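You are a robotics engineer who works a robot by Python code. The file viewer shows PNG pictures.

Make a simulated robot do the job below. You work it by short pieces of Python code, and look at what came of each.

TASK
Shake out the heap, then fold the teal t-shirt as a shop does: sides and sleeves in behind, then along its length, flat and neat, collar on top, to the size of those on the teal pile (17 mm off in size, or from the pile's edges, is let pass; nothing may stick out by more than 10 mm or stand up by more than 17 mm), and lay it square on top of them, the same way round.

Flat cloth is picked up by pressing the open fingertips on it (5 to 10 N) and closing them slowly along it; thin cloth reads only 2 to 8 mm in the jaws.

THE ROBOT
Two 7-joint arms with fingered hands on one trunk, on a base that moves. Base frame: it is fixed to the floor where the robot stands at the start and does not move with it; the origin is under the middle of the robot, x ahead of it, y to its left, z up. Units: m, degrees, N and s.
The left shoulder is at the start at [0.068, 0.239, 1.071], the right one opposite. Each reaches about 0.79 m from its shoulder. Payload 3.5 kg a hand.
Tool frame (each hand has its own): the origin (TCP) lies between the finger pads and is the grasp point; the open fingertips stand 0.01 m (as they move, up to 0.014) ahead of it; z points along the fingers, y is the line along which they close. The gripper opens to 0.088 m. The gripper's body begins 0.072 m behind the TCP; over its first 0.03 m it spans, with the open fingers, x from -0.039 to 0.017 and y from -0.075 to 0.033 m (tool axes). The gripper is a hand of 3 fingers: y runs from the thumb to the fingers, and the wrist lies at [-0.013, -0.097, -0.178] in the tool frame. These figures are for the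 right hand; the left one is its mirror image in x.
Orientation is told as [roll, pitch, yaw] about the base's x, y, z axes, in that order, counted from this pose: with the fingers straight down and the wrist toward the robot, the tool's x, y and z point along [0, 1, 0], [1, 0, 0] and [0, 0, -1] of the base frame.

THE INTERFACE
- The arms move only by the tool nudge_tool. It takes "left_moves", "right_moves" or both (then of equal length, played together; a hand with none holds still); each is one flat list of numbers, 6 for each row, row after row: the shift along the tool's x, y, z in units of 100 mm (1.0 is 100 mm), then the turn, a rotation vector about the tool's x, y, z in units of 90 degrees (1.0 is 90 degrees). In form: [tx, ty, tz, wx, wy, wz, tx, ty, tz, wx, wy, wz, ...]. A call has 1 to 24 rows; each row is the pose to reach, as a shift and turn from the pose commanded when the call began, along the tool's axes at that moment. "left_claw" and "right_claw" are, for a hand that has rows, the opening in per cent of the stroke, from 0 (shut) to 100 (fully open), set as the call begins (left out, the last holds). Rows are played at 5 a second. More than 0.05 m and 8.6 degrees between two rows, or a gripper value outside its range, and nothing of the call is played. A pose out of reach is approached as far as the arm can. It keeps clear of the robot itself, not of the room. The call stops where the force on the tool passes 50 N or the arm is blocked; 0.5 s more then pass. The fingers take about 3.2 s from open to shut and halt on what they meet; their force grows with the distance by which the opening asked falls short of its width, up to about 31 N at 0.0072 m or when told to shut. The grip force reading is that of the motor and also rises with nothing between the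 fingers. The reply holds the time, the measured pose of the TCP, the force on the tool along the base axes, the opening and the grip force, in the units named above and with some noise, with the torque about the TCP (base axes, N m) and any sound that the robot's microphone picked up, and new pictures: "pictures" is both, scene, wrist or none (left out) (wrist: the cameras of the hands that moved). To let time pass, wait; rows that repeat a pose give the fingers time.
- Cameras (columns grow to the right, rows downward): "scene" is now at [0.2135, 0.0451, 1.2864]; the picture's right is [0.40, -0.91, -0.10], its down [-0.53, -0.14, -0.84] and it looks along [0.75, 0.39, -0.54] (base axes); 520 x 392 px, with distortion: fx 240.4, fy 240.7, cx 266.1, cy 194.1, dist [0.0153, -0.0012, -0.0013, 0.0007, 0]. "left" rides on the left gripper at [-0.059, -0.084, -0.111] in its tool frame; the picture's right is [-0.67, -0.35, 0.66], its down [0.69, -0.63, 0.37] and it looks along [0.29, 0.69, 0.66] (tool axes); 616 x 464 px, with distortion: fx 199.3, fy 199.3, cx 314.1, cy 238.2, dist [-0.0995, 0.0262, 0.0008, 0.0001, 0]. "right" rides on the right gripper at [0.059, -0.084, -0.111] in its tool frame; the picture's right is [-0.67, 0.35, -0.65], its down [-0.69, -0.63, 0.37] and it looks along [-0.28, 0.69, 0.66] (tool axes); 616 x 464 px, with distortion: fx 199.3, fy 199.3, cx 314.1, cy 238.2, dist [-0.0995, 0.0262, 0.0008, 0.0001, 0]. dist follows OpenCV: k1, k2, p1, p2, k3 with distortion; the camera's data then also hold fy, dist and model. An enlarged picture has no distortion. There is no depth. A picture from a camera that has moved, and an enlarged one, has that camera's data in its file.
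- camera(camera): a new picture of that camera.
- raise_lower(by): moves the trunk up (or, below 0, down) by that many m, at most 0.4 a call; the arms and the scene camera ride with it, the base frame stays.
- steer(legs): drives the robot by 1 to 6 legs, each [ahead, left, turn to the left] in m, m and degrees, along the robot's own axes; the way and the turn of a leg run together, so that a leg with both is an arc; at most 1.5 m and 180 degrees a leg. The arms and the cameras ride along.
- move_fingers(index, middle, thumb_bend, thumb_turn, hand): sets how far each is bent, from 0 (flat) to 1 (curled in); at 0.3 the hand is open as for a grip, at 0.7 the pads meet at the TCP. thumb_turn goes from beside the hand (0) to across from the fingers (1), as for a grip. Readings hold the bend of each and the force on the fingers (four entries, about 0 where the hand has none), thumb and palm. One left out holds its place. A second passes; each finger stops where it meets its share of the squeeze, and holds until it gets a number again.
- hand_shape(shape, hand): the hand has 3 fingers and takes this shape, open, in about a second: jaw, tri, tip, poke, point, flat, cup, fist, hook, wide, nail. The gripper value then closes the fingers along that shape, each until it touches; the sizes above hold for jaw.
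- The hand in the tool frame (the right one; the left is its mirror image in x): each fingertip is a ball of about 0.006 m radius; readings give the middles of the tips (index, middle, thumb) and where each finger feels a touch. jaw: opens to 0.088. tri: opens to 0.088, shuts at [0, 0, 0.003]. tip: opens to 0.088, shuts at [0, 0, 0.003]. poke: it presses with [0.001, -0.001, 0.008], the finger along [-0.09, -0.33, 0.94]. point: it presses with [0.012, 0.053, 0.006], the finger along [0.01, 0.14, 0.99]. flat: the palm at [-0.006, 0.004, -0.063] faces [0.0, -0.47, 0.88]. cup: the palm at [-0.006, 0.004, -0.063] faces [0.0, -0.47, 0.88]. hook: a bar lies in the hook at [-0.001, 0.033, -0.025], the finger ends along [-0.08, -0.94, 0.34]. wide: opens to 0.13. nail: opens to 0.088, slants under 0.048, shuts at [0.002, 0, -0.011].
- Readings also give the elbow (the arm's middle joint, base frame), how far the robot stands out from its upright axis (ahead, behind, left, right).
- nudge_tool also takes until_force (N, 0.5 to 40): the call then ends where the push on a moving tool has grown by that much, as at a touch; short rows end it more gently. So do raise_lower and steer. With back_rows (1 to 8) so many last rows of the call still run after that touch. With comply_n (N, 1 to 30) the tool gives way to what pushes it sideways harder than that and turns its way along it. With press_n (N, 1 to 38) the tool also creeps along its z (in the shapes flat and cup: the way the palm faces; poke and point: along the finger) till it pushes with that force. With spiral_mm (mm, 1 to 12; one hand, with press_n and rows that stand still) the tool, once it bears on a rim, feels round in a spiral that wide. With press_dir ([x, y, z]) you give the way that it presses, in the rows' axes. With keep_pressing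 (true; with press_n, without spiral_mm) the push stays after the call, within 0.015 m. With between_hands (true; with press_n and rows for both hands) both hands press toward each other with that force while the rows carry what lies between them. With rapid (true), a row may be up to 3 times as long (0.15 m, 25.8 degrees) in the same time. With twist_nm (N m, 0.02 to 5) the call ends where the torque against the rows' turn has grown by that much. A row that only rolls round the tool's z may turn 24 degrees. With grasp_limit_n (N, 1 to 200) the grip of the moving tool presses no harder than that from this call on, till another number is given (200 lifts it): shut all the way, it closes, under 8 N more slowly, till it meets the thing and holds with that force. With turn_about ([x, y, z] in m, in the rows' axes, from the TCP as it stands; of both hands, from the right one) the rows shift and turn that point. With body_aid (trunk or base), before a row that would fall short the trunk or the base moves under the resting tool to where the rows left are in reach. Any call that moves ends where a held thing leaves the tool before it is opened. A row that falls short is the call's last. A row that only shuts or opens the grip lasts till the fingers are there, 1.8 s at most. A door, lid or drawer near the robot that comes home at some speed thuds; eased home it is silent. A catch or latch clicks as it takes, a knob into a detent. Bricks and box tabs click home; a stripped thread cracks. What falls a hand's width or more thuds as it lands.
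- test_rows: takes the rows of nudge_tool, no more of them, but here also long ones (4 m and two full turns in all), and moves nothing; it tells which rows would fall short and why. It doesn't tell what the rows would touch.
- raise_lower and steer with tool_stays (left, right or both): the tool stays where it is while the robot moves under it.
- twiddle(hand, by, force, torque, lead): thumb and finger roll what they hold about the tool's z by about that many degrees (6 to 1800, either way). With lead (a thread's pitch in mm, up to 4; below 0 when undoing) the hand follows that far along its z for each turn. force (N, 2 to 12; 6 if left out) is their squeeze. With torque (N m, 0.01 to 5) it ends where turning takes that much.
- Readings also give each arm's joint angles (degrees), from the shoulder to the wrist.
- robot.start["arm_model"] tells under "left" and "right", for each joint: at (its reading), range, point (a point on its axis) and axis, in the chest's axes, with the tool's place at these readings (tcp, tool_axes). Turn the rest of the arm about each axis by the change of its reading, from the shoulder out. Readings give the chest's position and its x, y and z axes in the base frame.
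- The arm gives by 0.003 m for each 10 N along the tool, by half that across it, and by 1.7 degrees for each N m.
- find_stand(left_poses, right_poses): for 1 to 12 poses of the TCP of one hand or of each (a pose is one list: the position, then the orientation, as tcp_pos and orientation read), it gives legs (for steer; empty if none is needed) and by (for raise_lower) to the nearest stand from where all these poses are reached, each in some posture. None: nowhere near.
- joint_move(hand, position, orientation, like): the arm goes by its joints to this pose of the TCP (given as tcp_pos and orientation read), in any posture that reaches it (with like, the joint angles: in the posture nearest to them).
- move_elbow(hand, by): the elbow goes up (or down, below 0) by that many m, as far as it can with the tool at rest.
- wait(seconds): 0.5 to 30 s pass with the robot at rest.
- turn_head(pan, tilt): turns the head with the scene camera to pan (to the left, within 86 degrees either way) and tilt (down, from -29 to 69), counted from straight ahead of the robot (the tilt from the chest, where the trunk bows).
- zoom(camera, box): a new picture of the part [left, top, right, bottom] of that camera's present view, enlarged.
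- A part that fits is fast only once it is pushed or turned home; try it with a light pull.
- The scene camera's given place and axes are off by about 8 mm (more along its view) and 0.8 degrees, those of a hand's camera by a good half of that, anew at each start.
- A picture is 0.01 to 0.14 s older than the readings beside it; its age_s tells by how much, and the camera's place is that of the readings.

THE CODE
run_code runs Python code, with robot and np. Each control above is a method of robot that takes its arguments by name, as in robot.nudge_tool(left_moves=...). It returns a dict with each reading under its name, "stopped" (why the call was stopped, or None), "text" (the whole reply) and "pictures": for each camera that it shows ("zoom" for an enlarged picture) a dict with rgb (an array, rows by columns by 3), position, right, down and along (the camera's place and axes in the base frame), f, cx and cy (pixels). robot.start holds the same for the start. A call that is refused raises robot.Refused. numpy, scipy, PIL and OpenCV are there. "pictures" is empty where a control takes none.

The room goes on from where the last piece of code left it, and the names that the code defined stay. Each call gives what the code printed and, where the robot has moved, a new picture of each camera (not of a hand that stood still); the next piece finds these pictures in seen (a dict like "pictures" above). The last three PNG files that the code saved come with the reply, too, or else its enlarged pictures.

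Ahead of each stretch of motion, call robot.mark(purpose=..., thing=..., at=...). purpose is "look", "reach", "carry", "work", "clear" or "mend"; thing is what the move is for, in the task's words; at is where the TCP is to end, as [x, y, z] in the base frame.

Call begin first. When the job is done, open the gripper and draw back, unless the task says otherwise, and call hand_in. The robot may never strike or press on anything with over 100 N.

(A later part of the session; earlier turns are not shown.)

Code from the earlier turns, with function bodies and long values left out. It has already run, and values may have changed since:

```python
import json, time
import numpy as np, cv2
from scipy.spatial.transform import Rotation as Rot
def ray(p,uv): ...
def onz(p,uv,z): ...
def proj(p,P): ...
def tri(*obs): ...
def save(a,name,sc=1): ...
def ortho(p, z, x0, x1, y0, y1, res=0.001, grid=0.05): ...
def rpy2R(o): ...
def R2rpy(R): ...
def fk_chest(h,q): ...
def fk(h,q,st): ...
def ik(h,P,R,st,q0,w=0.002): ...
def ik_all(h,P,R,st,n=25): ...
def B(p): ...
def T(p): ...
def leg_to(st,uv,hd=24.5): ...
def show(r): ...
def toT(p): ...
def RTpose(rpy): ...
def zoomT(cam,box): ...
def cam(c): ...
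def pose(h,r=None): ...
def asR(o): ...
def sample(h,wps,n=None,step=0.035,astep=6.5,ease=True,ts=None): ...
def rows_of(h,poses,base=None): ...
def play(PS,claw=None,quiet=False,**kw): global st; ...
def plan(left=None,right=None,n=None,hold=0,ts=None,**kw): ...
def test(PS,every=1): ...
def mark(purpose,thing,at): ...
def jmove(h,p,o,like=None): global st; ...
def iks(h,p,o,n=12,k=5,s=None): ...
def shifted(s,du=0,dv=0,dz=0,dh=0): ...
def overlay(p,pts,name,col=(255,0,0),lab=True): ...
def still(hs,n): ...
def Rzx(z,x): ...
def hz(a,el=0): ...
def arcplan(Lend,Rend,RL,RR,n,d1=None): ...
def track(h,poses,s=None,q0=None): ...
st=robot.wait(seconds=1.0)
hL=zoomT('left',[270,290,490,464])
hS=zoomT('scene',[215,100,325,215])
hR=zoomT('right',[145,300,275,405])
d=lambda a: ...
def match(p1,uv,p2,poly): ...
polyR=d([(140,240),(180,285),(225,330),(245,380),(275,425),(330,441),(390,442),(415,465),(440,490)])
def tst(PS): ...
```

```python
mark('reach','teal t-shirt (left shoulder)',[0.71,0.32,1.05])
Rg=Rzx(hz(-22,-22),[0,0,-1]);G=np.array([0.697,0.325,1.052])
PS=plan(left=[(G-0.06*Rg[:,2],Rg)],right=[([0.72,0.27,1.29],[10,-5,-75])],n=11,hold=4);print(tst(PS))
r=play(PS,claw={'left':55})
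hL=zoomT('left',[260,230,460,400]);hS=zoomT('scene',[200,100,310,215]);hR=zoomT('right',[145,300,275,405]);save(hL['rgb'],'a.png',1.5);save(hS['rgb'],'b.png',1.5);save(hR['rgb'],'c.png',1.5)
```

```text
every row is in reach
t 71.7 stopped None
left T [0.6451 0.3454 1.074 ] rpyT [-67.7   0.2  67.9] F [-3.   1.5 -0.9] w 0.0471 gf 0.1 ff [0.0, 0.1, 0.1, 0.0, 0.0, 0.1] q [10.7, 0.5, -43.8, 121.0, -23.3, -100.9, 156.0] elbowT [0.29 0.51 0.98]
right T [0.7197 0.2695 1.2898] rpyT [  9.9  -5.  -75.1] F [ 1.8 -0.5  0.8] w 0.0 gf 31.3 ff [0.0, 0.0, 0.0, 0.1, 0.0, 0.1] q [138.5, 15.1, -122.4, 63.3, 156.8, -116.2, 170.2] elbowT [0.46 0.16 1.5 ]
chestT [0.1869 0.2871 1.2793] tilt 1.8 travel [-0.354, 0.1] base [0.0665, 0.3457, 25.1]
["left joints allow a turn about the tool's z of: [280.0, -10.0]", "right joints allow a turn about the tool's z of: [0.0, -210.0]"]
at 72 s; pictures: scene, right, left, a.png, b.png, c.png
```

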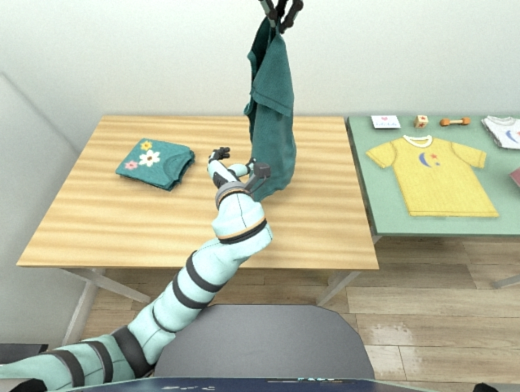

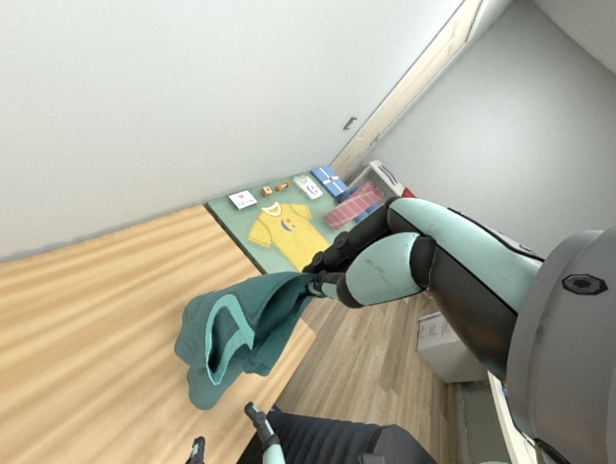

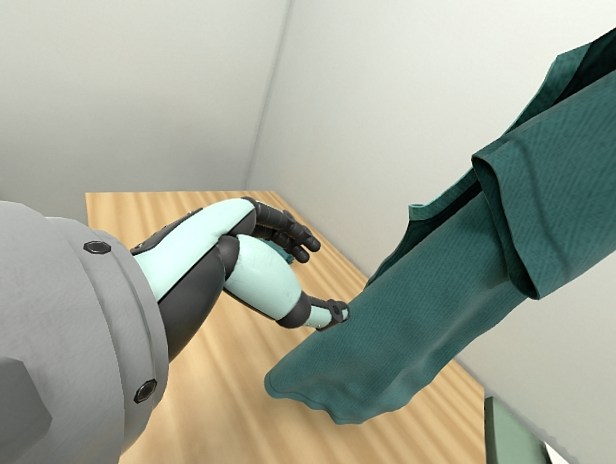

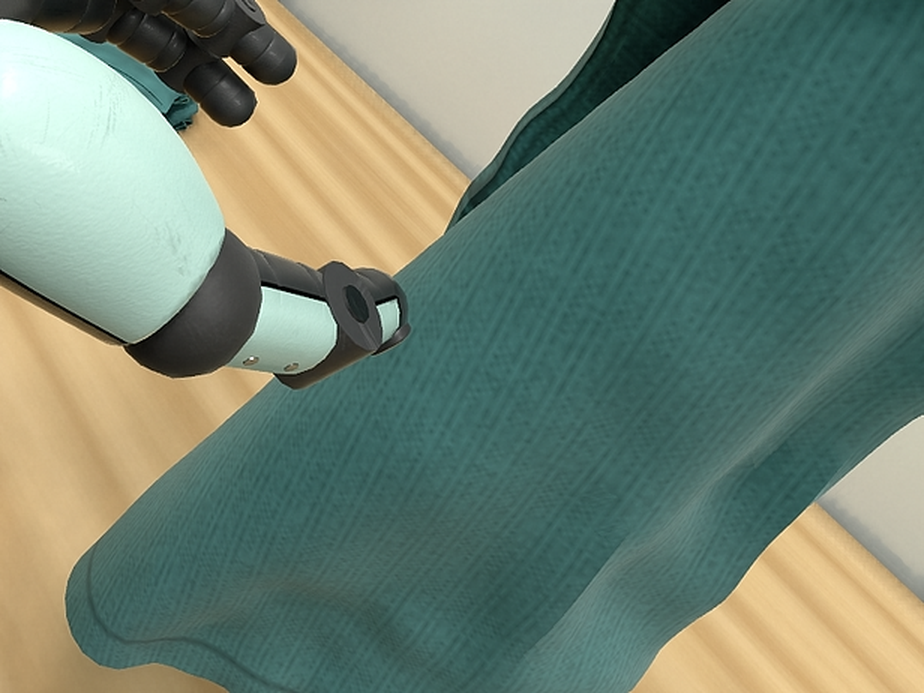

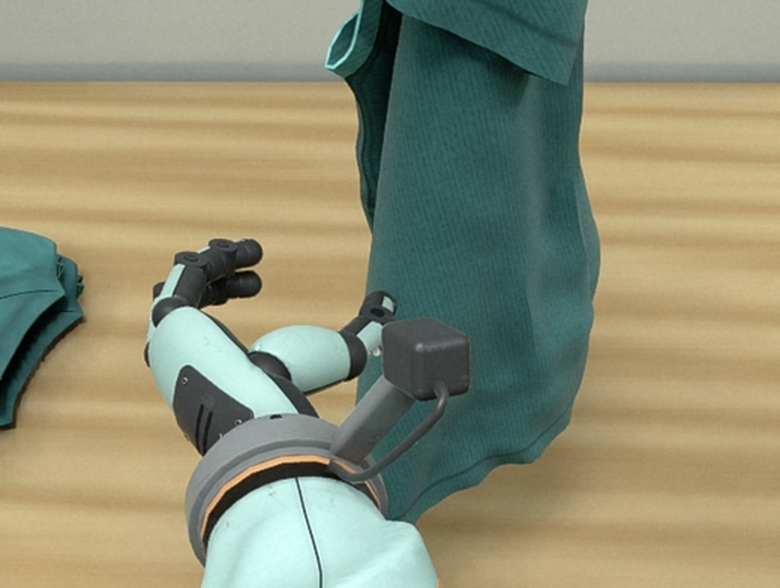

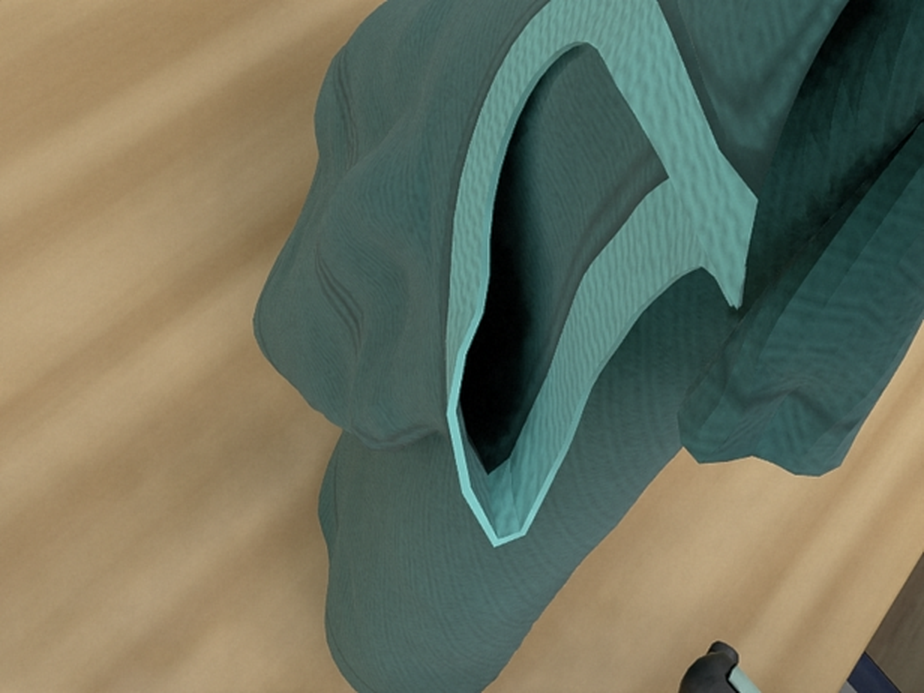

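```python
time.sleep(2.0)
hL=zoomT('left',[300,170,500,340]);hS=zoomT('scene',[200,70,310,185]);hR=zoomT('right',[145,300,275,405]);save(hL['rgb'],'a.png',1.5);save(hS['rgb'],'b.png',1.5);save(hR['rgb'],'c.png',1.5)
```

```text
at 75 s; pictures: a.png, b.png, c.png
```

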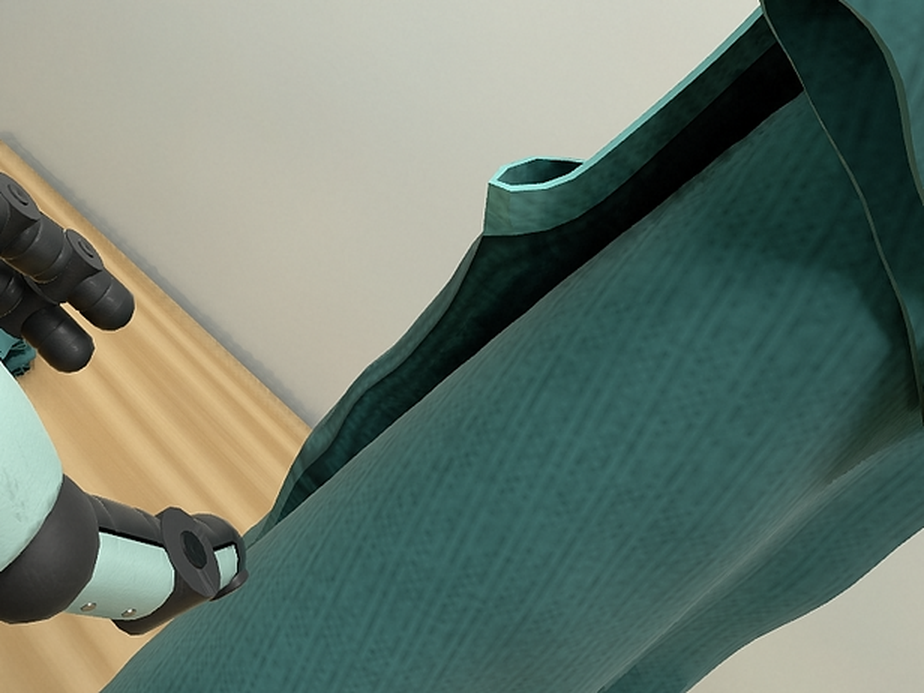

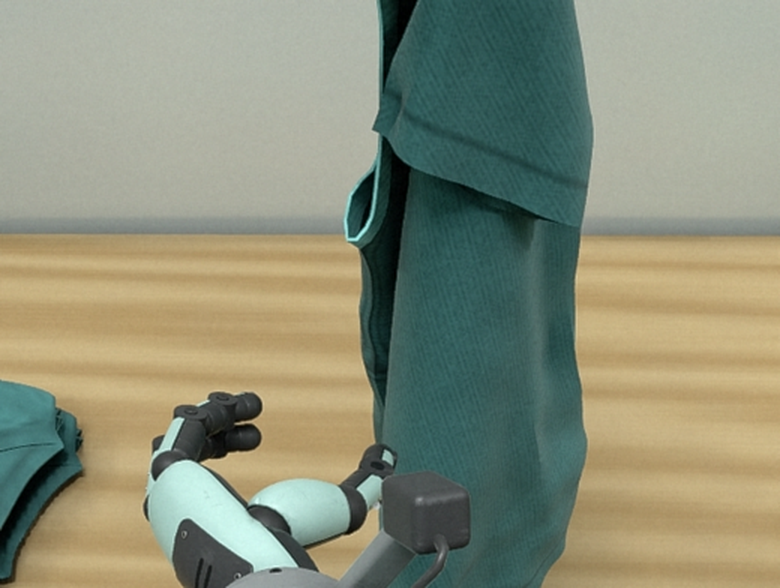

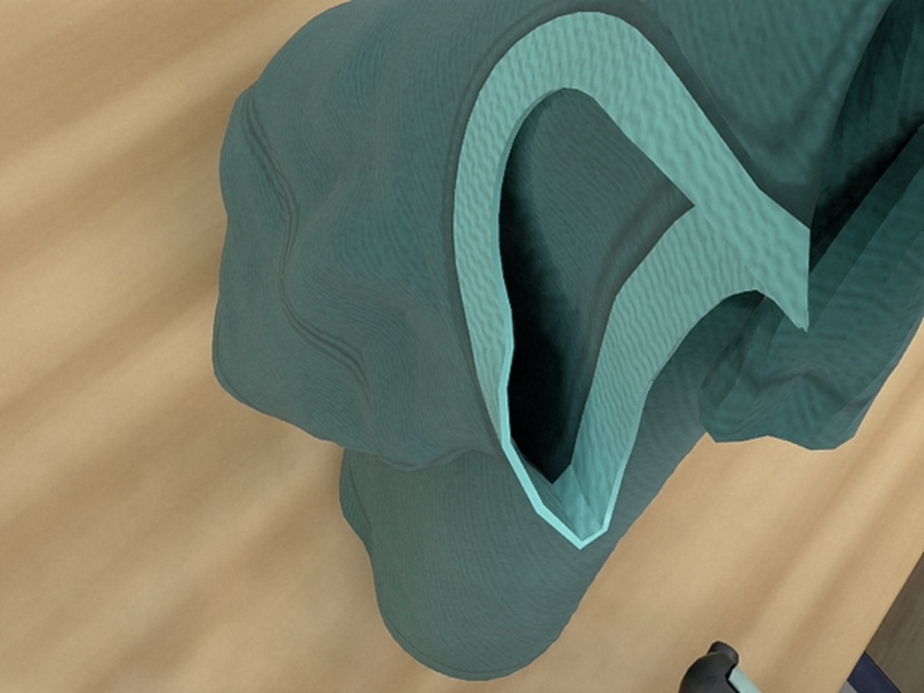

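```python
time.sleep(1.5)
hR2=zoomT('right',[145,300,275,405]);print('change',np.abs(hR2['rgb'].astype(float)-hR['rgb']).mean())
print('neck',*tri((hL,d((498,187))),(hR,d((580,547)))))
polyR=d([(240,398),(320,438),(360,450),(400,468),(440,465),(470,452),(500,450)])
polyL=d([(483,235),(440,300),(400,350),(360,378),(325,420),(300,460),(275,505),(250,540)])
for uv in[(440,465),(400,468),(380,458),(350,447),(320,438)]: print(uv,match(hR,d(uv),hL,polyL))
print('scene',tri((hR,d((380,458))),(hS,d((372,378)))))
for z in(1.05,): 
    print(onz(hR,d([(380,458),(362,385),(300,322),(283,280),(290,210),(250,130)]),z))
print('tube',onz(hR,d([(345,450),(342,500),(370,560),(385,630),(470,680),(550,650),(610,570)]),0.83))
p,R=pose('left');tips=np.array(st['left_fingertips']);print(p+tips@R.T)
save(hR2['rgb'],'c.png',1.5)
```

```text
change 13.666803704953056
neck [0.6836 0.3247 1.1393] [0.0026671388194740298, 0.002667138819474011]
(440, 465) (array([0.7046, 0.3243, 1.0684]), 0.0, array([219.8851, 276.1379]))
(400, 468) (array([0.7071, 0.322 , 1.0176]), 0.0011, array([166.6667, 360.    ]))
(380, 458) (array([0.712 , 0.3229, 1.013 ]), 0.0013, array([166.6667, 360.    ]))
(350, 447) (array([0.719 , 0.3244, 1.0065]), 0.0018, array([166.6667, 360.    ]))
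(320, 438) (array([0.7258, 0.3261, 1.0001]), 0.0026, array([166.6667, 360.    ]))
scene (array([0.7136, 0.3276, 1.0457]), [0.00046189502213673806, 0.0004618950221367638])
[[0.7138 0.3286 1.05  ]
 [0.7286 0.323  1.05  ]
 [0.7487 0.3241 1.05  ]
 [0.7586 0.3217 1.05  ]
 [0.7705 0.3128 1.05  ]
 [0.7917 0.3088 1.05  ]]
tube [[0.7126 0.3076 0.83  ]
 [0.7005 0.3165 0.83  ]
 [0.6786 0.3208 0.83  ]
 [0.6581 0.329  0.83  ]
 [0.6243 0.3211 0.83  ]
 [0.6088 0.3005 0.83  ]
 [0.6099 0.2732 0.83  ]]
[[0.6604 0.3709 1.0773]
 [0.6559 0.3729 1.0643]
 [0.6353 0.317  1.0736]]
at 77 s; pictures: c.png
```

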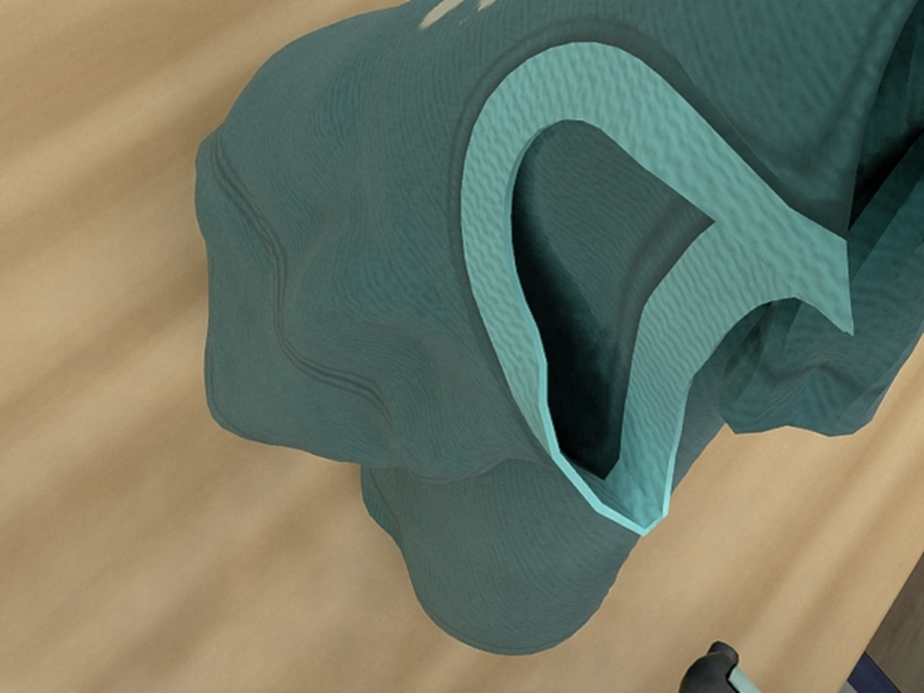

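```python
def necktip(p):
    im=p['rgb'].astype(int);m=(im[...,1]>200)&(im[...,2]>190)&(im[...,0]<190)
    ys,xs=np.nonzero(m);i=ys.argmax();return xs[i],ys[i]
for i in range(14):
    r=robot.wait(seconds=0.5);z=zoomT('right',[145,300,275,405]);print(r['clock'],necktip(z))
st=r
```

```text
77.4 (np.int64(420), np.int64(358))
77.9 (np.int64(398), np.int64(369))
78.5 (np.int64(387), np.int64(371))
79.1 (np.int64(393), np.int64(367))
79.6 (np.int64(402), np.int64(363))
80.1 (np.int64(494), np.int64(461))
80.6 (np.int64(409), np.int64(368))
81.2 (np.int64(398), np.int64(369))
81.7 (np.int64(494), np.int64(461))
82.2 (np.int64(384), np.int64(368))
82.8 (np.int64(494), np.int64(460))
83.3 (np.int64(388), np.int64(368))
83.8 (np.int64(395), np.int64(368))
84.3 (np.int64(494), np.int64(461))
at 84 s; pictures: scene, 141_zoom.png, 143_zoom.png, 145_zoom.png
```

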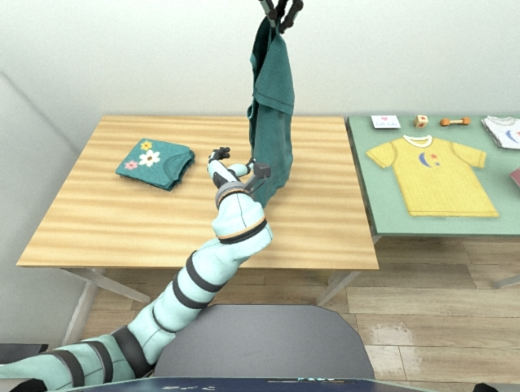

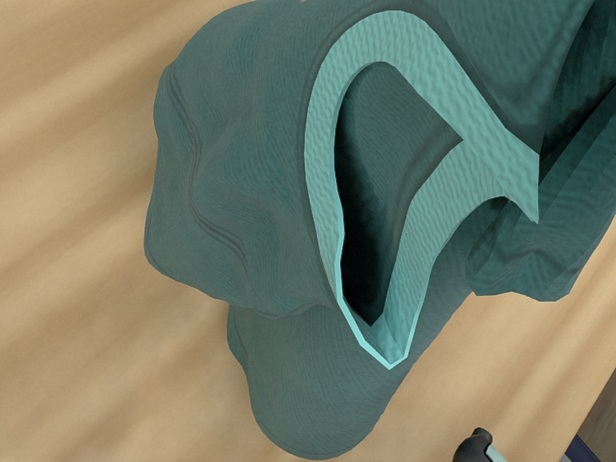

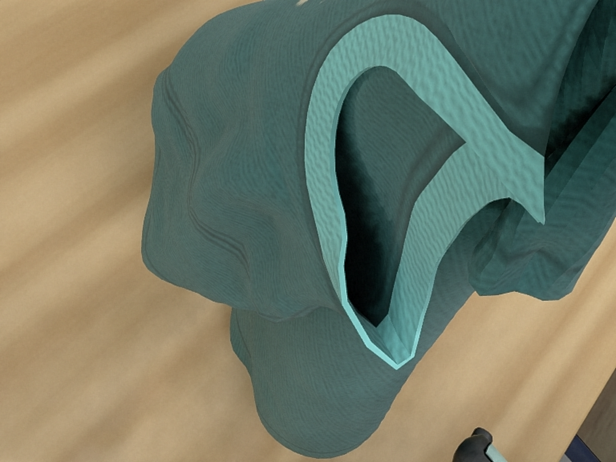

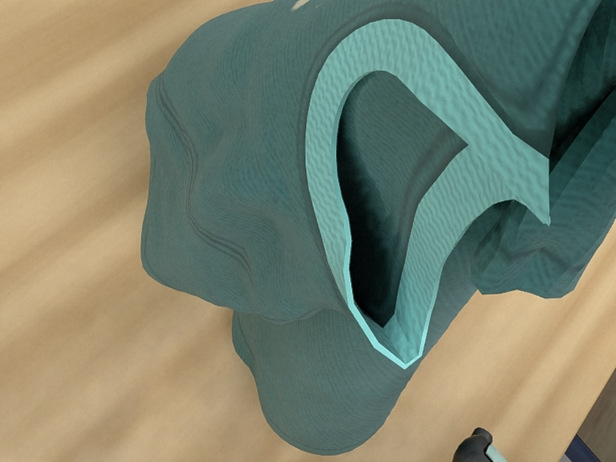

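```python
Rg=Rzx(hz(-40,-15),[0,0,-1]);G=np.array([0.731,0.322,1.047])
PS=plan(left=[(G-0.07*Rg[:,2],Rg),(G-0.04*Rg[:,2],Rg)],step=0.02);print(tst(PS))
r=play(PS,claw={'left':37})
hL=zoomT('left',[280,200,440,350]);hS=zoomT('scene',[200,90,300,190]);hR=zoomT('right',[135,310,265,425])
p,R=pose('left');tips=np.array(st['left_fingertips']);pts=list(p+tips@R.T)+list(G+tips@Rg.T)
overlay(hL,pts,'a.png');overlay(hS,pts,'b.png');overlay(hR,pts,'c.png')
```

```text
every row is in reach
t 86.0 stopped None
left T [0.7021 0.3462 1.0573] rpyT [-74.9  -0.2  50.3] F [-4.7 -0.8 -1.8] w 0.0316 gf 0.1 ff [0.1, 0.0, 0.1, 0.0, 0.0, 0.0] q [14.2, 13.3, -36.8, 115.3, -17.2, -68.4, 149.3] elbowT [0.31 0.58 0.99]
right T [0.7198 0.2695 1.2897] rpyT [  9.9  -5.  -75.1] F [ 1.8 -0.1  1.5] w 0.0 gf 30.4 ff [0.0, 0.0, 0.0, 0.1, 0.0, 0.0] q [138.6, 15.1, -122.4, 63.4, 156.8, -116.2, 170.3] elbowT [0.45 0.16 1.5 ]
chestT [0.1872 0.2869 1.2794] tilt 1.8 travel [-0.354, 0.1] base [0.0665, 0.3457, 25.1]
["left joints allow a turn about the tool's z of: [290.0, -30.0]"]
at 86 s; pictures: scene, left, a.png, b.png, c.png
```

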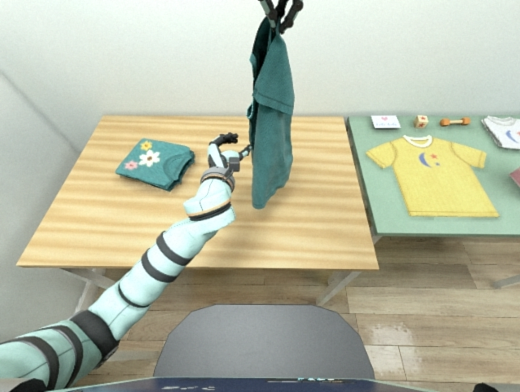

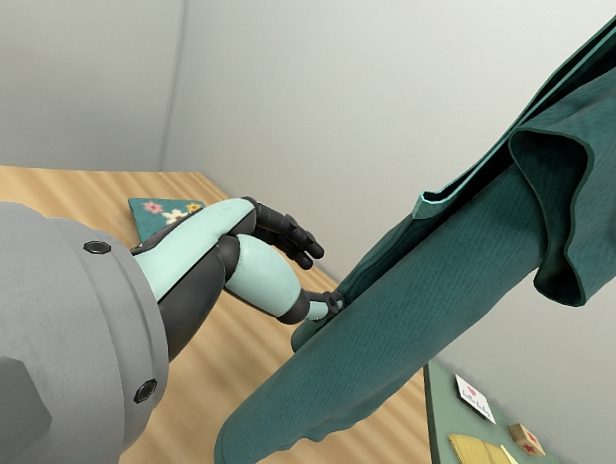

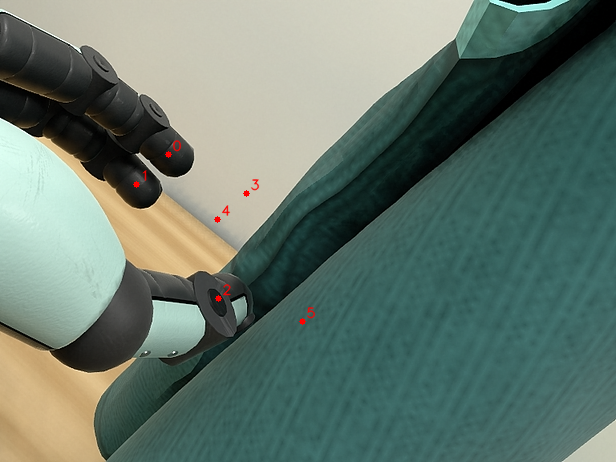

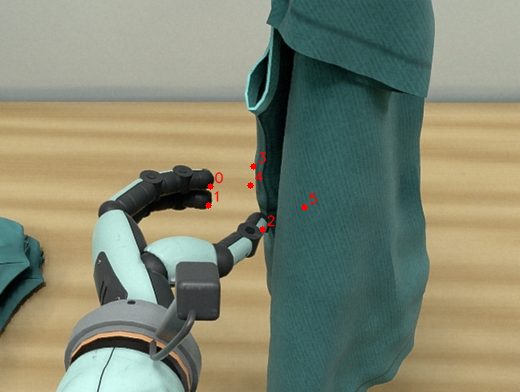

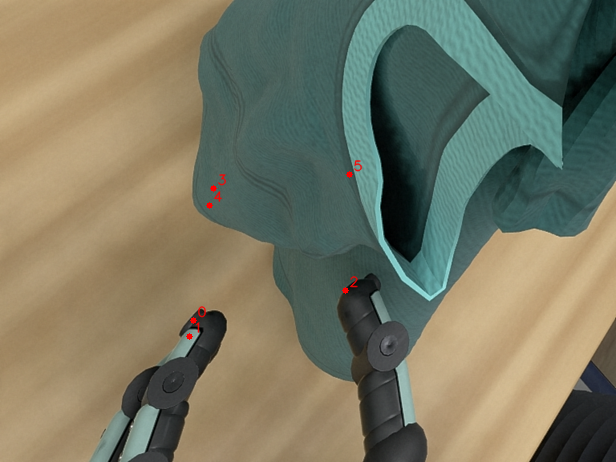

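```python
G2=G+0.005*Rg[:,1]-0.001*Rg[:,2]
r=play(plan(left=[(G2,Rg)],step=0.012),quiet=True)
z0=zoomT('right',[135,310,265,425])
r=play(still(['left'],2),claw={'left':0})
hL=zoomT('left',[280,200,440,350]);hR=zoomT('right',[135,310,265,425])
```

```text
t 90.0 stopped None
left T [0.7332 0.3274 1.0474] rpyT [-75.   -0.1  49.8] F [-3.2  0.  -0.4] w 0.0 gf 31.4 ff [0.1, 0.1, 0.0, 0.0, 0.0, 0.0] q [18.8, 10.3, -36.3, 106.4, -19.0, -64.7, 150.2] elbowT [0.34 0.56 1.  ]
right T [0.7197 0.2699 1.2898] rpyT [  9.8  -5.  -75.1] F [ 1.6 -0.7  1.1] w 0.0 gf 30.5 ff [0.0, 0.0, 0.0, 0.0, 0.0, 0.0] q [138.6, 15.1, -122.4, 63.4, 156.8, -116.2, 170.3] elbowT [0.45 0.16 1.5 ]
chestT [0.1873 0.2874 1.2792] tilt 1.8 travel [-0.354, 0.1] base [0.0665, 0.3457, 25.1]
["left joints allow a turn about the tool's z of: [300.0, -30.0]"]
at 90 s; pictures: scene, left, 154_zoom.png, 156_zoom.png, 157_zoom.png
```

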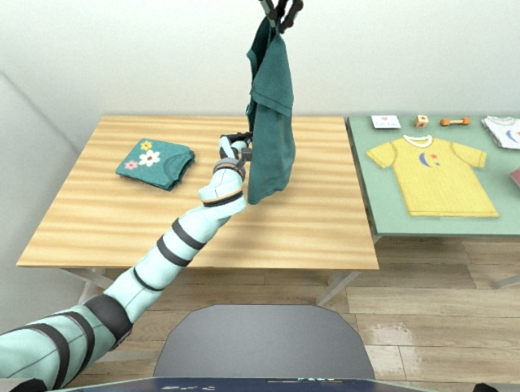

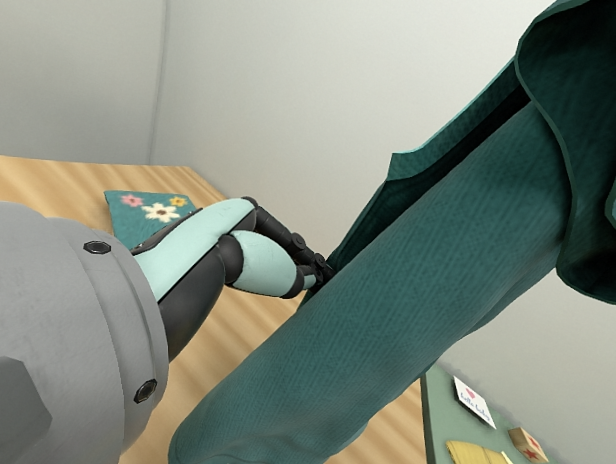

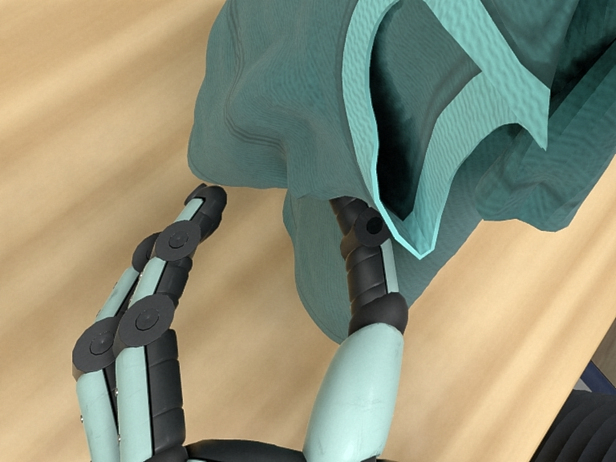

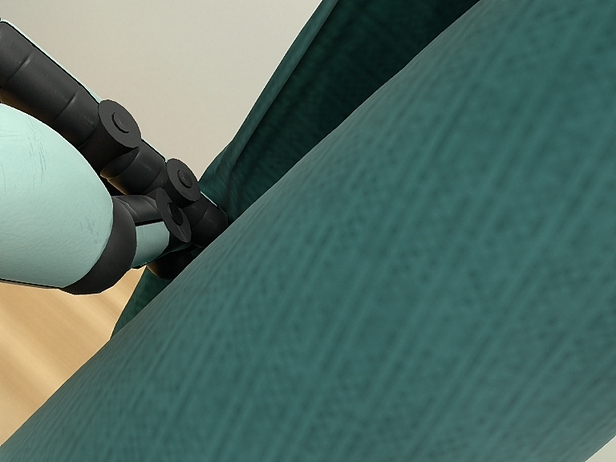

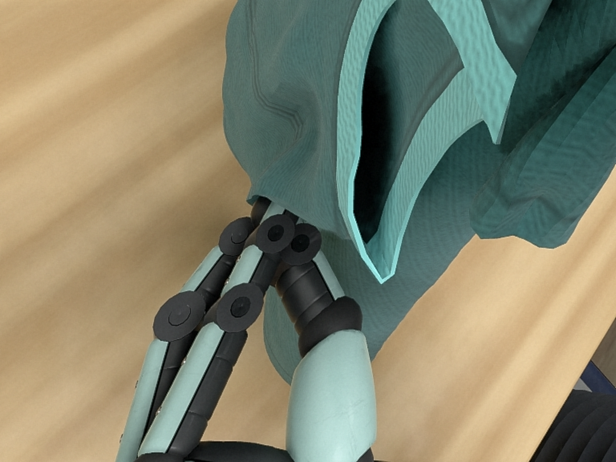

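```python
a=zoomT('left',[295,245,355,305]);b=zoomT('right',[170,335,225,380]);c=zoomT('scene',[225,115,275,160])
```

```text
at 91 s; pictures: 159_zoom.png, 160_zoom.png, 161_zoom.png
```

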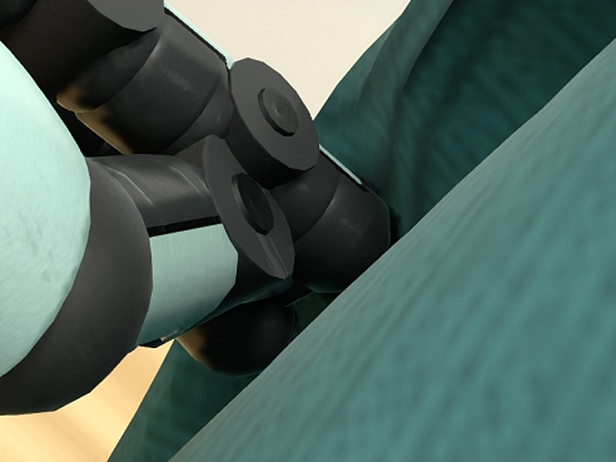

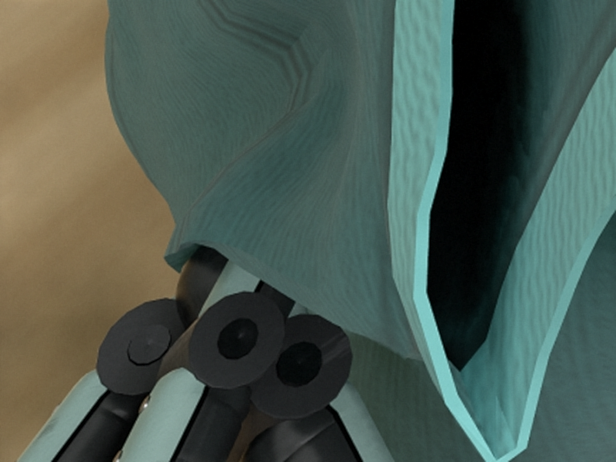

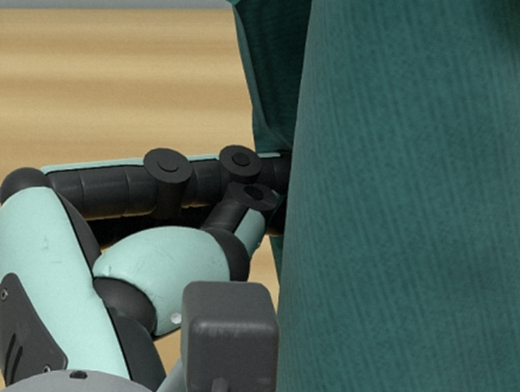

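```python
mark('mend','teal t-shirt (left shoulder)',[0.745,0.32,1.045])
Rg=Rzx(hz(-35,-15),[0,0,-1])
r=play(plan(left=[([0.698,0.352,1.057],Rg)],step=0.012),claw={'left':45})
st=robot.wait(seconds=4)
for i in range(3):
    hR=zoomT('right',[135,310,265,425]);st=robot.wait(seconds=0.6)
```

```text
t 92.9 stopped None
left T [0.6979 0.3522 1.0565] rpyT [-74.9   0.2  54.9] F [-2.9  1.1 -3. ] w 0.0369 gf 0.0 ff [0.0, 0.1, 0.1, 0.1, 0.0, 0.0] q [12.2, 9.5, -36.2, 115.3, -21.3, -71.5, 150.3] elbowT [0.3  0.56 0.99]
right T [0.7197 0.27   1.2899] rpyT [  9.9  -5.  -75.1] F [ 1.8 -0.3  0.9] w 0.0 gf 30.4 ff [0.0, 0.0, 0.0, 0.0, 0.0, 0.0] q [138.6, 15.1, -122.4, 63.4, 156.8, -116.2, 170.2] elbowT [0.46 0.16 1.5 ]
chestT [0.1869 0.2875 1.2793] tilt 1.8 travel [-0.354, 0.1] base [0.0665, 0.3457, 25.1]
["left joints allow a turn about the tool's z of: [290.0, -30.0]"]
at 99 s; pictures: scene, left, 164_zoom.png, 166_zoom.png, 168_zoom.png
```

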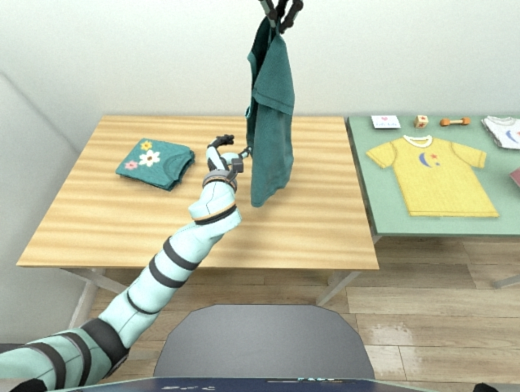

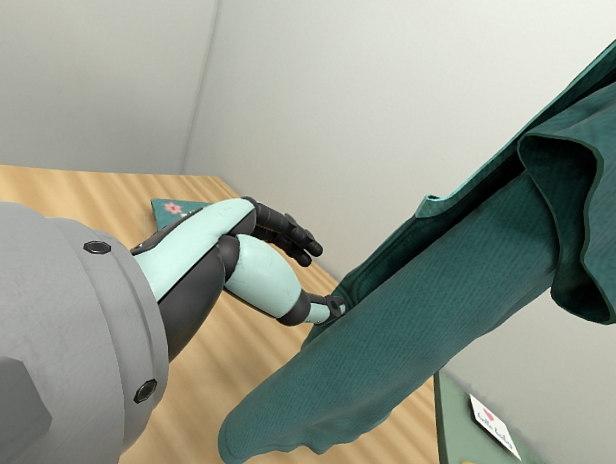

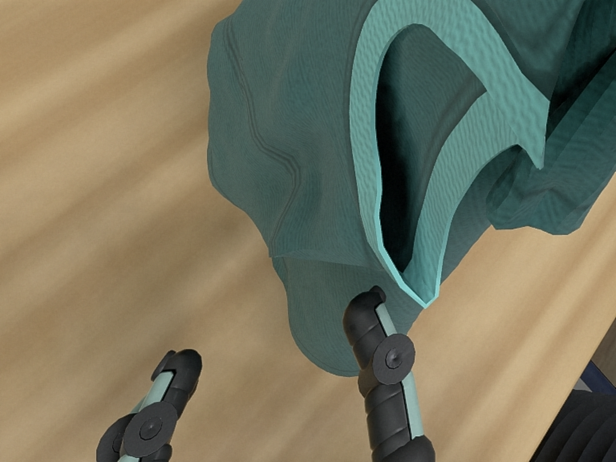

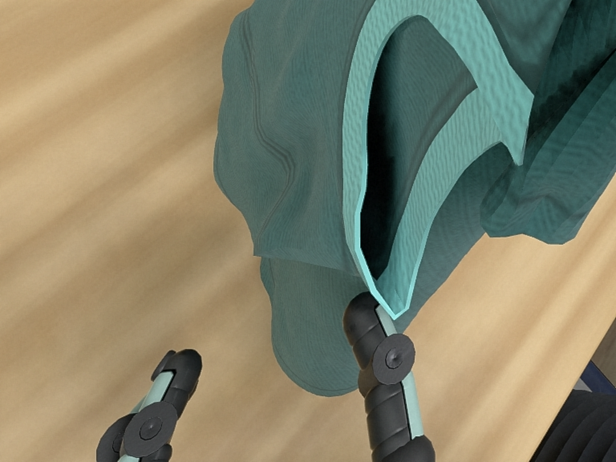

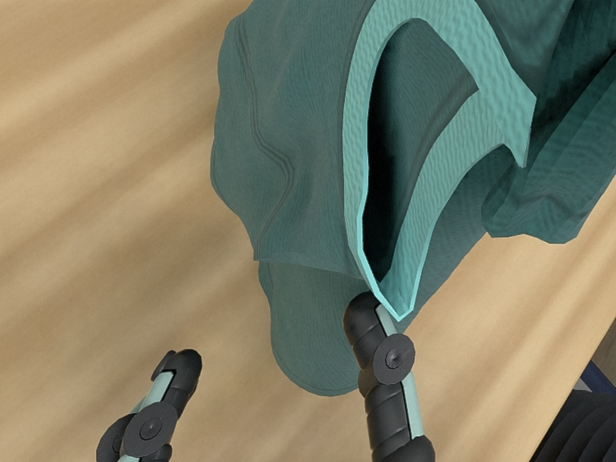

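```python
p,R=pose('left');G2=p+0.052*Rg[:,2]+0.008*Rg[:,1]+[0,0,0.003]
r=play(plan(left=[(p+0.02*Rg[:,2]+0.008*Rg[:,1],Rg),(G2,Rg)],step=0.008),claw={'left':40})
hR=zoomT('right',[135,310,265,425]);hL=zoomT('left',[280,200,440,350])
```

```text
t 101.5 stopped None
left T [0.7436 0.3294 1.0468] rpyT [-75.3  -0.1  54.9] F [-3.9  0.7 -1.2] w 0.0342 gf 0.1 ff [0.0, 0.1, 0.0, 0.0, 0.0, 0.0] q [19.5, 6.4, -35.3, 103.0, -23.7, -67.6, 153.5] elbowT [0.34 0.54 1.  ]
right T [0.7198 0.2697 1.2898] rpyT [  9.9  -5.  -75.1] F [ 1.9 -0.2  0.7] w 0.0 gf 30.9 ff [0.0, 0.1, 0.0, 0.1, 0.0, 0.1] q [138.7, 15.1, -122.4, 63.4, 156.8, -116.2, 170.3] elbowT [0.45 0.16 1.5 ]
chestT [0.1874 0.2873 1.2789] tilt 1.8 travel [-0.354, 0.1] base [0.0665, 0.3457, 25.1]
["left joints allow a turn about the tool's z of: [320.0, -20.0]"]
at 102 s; pictures: scene, left, 172_zoom.png, 173_zoom.png
```

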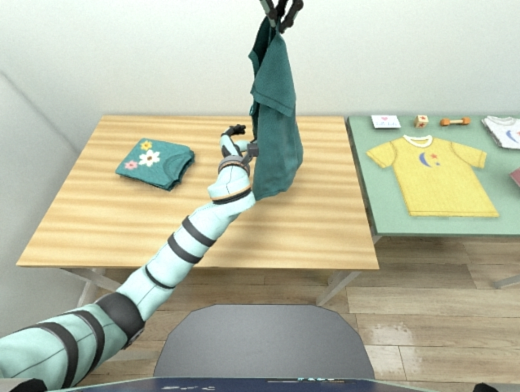

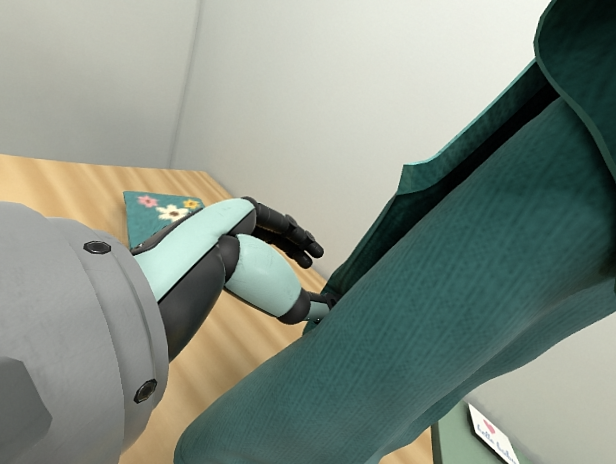

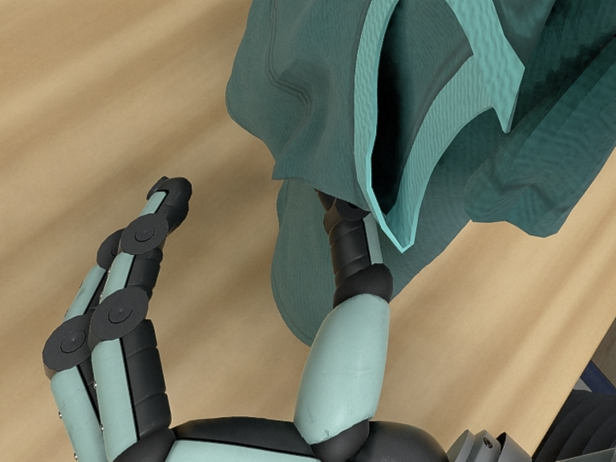

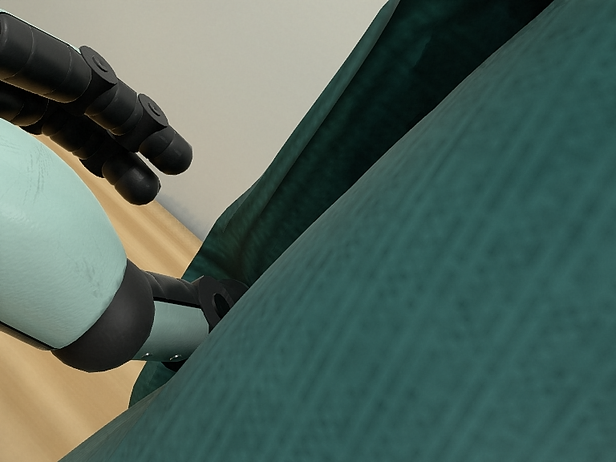

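```python
time.sleep(2)
hR=zoomT('right',[155,320,235,390]);hL=zoomT('left',[280,230,380,340]);hS=zoomT('scene',[220,100,290,170])
p,R=pose('left');tips=np.array(st['left_fingertips']);pts=list(p+tips@R.T)
overlay(hL,pts,'a.png');overlay(hS,pts,'b.png');overlay(hR,pts,'c.png');print(np.array(pts))
```

```text
[[0.7611 0.345  1.0504]
 [0.7576 0.3473 1.0371]
 [0.7322 0.3079 1.0464]]
at 103 s; pictures: a.png, b.png, c.png
```

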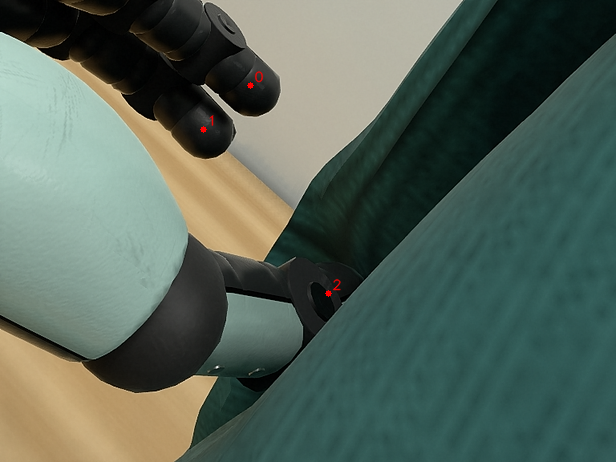

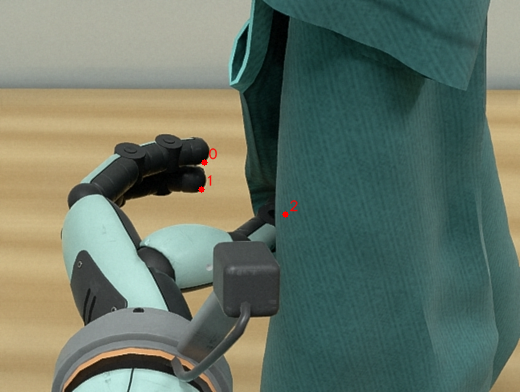

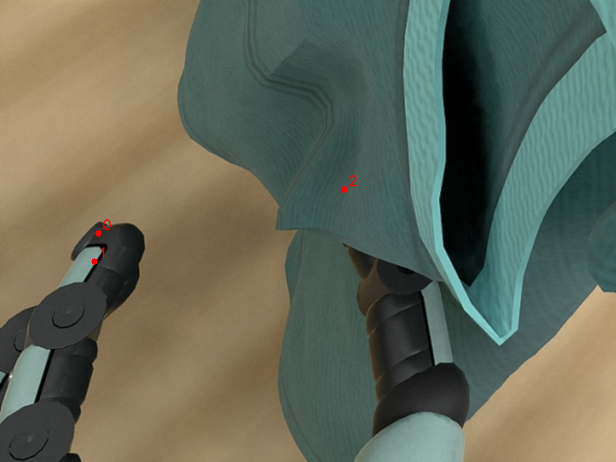

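```python
p,R=pose('left');tt=p+R@tips[2]
PS={'left':[]}
for i in range(1,9):
    Rz=Rot.from_euler('z',-40*i/8,degrees=True).as_matrix()
    PS['left'].append((tt+Rz@(p-tt)+np.array([0.003,-0.002,0])*i/8,Rz@R))
print(tst(PS));r=play(PS)
hR=zoomT('right',[145,310,235,390]);hL=zoomT('left',[280,230,380,340])
```

```text
every row is in reach
t 105.4 stopped None
left T [0.7577 0.3163 1.0471] rpyT [-75.3  -0.1  15.4] F [-2.5 -2.5 -4.2] w 0.0341 gf 0.0 ff [0.0, 0.0, 0.1, 0.0, 0.1, 0.0] q [37.5, 36.7, -48.8, 96.2, 8.9, -23.3, 135.8] elbowT [0.42 0.67 1.09]
right T [0.7195 0.2704 1.2899] rpyT [  9.9  -5.  -75.1] F [ 1.5 -0.7  0.8] w 0.0 gf 31.2 ff [0.0, 0.1, 0.0, 0.0, 0.0, 0.0] q [138.8, 15.2, -122.4, 63.7, 156.8, -116.2, 170.3] elbowT [0.45 0.16 1.5 ]
chestT [0.1878 0.2879 1.2788] tilt 1.8 travel [-0.354, 0.1] base [0.0665, 0.3457, 25.1]
["left joints allow a turn about the tool's z of: [120.0, -130.0]"]
at 106 s; pictures: scene, left, 180_zoom.png, 181_zoom.png
```

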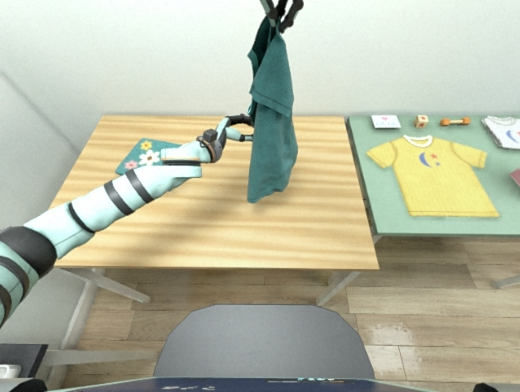

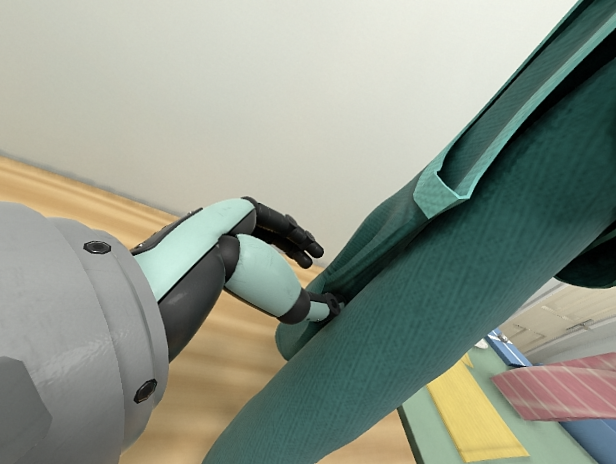

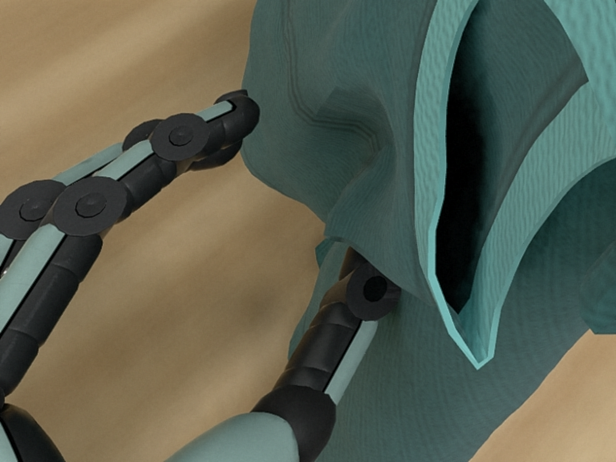

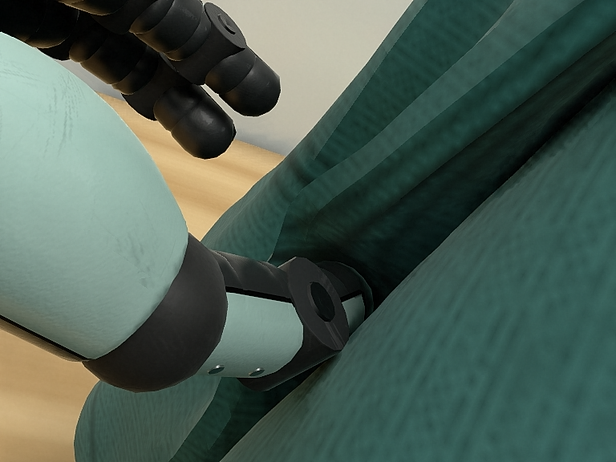

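```python
p,R=pose('left');tips=np.array(st['left_fingertips']);tt=p+R@tips[2]
PS={'left':[]}
for i in range(1,9):
    s=min(i/6,1);Rz=Rot.from_euler('z',-8*min(i/3,1),degrees=True).as_matrix();Rn=Rz@R
    tl=tips[2]*(1-s)+np.array([0,-0.008,0.003])*s
    PS['left'].append((tt+0.004*s*Rn[:,2]-Rn@tl,Rn))
r=play(PS,claw={'left':0})
print(r['left_fingertips'])
hR=zoomT('right',[165,325,230,380]);hL=zoomT('left',[290,235,360,305])
```

```text
t 108.5 stopped None
left T [0.744  0.3069 1.046 ] rpyT [-75.5   0.    7.3] F [-0.9 -2.9 -2.4] w 0.0 gf 31.1 ff [0.0, 0.1, 0.1, 0.0, 0.0, 0.0] q [42.4, 40.8, -55.5, 94.6, 12.4, -13.3, 132.8] elbowT [0.43 0.68 1.12]
right T [0.7197 0.2704 1.2899] rpyT [  9.8  -5.  -75.1] F [ 1.8 -0.7  1. ] w 0.0 gf 30.7 ff [0.1, 0.0, 0.2, 0.0, 0.1, 0.1] q [138.8, 15.2, -122.4, 63.6, 156.9, -116.2, 170.3] elbowT [0.45 0.16 1.5 ]
chestT [0.1879 0.288  1.2788] tilt 1.8 travel [-0.354, 0.1] base [0.0665, 0.3457, 25.1]
["left joints allow a turn about the tool's z of: [100.0, -130.0]"]
[[-0.0051, 0.0035, 0.0036], [0.0095, 0.0007, 0.0038], [-0.0001, -0.0067, 0.005]]
at 109 s; pictures: scene, left, 184_zoom.png, 185_zoom.png
```

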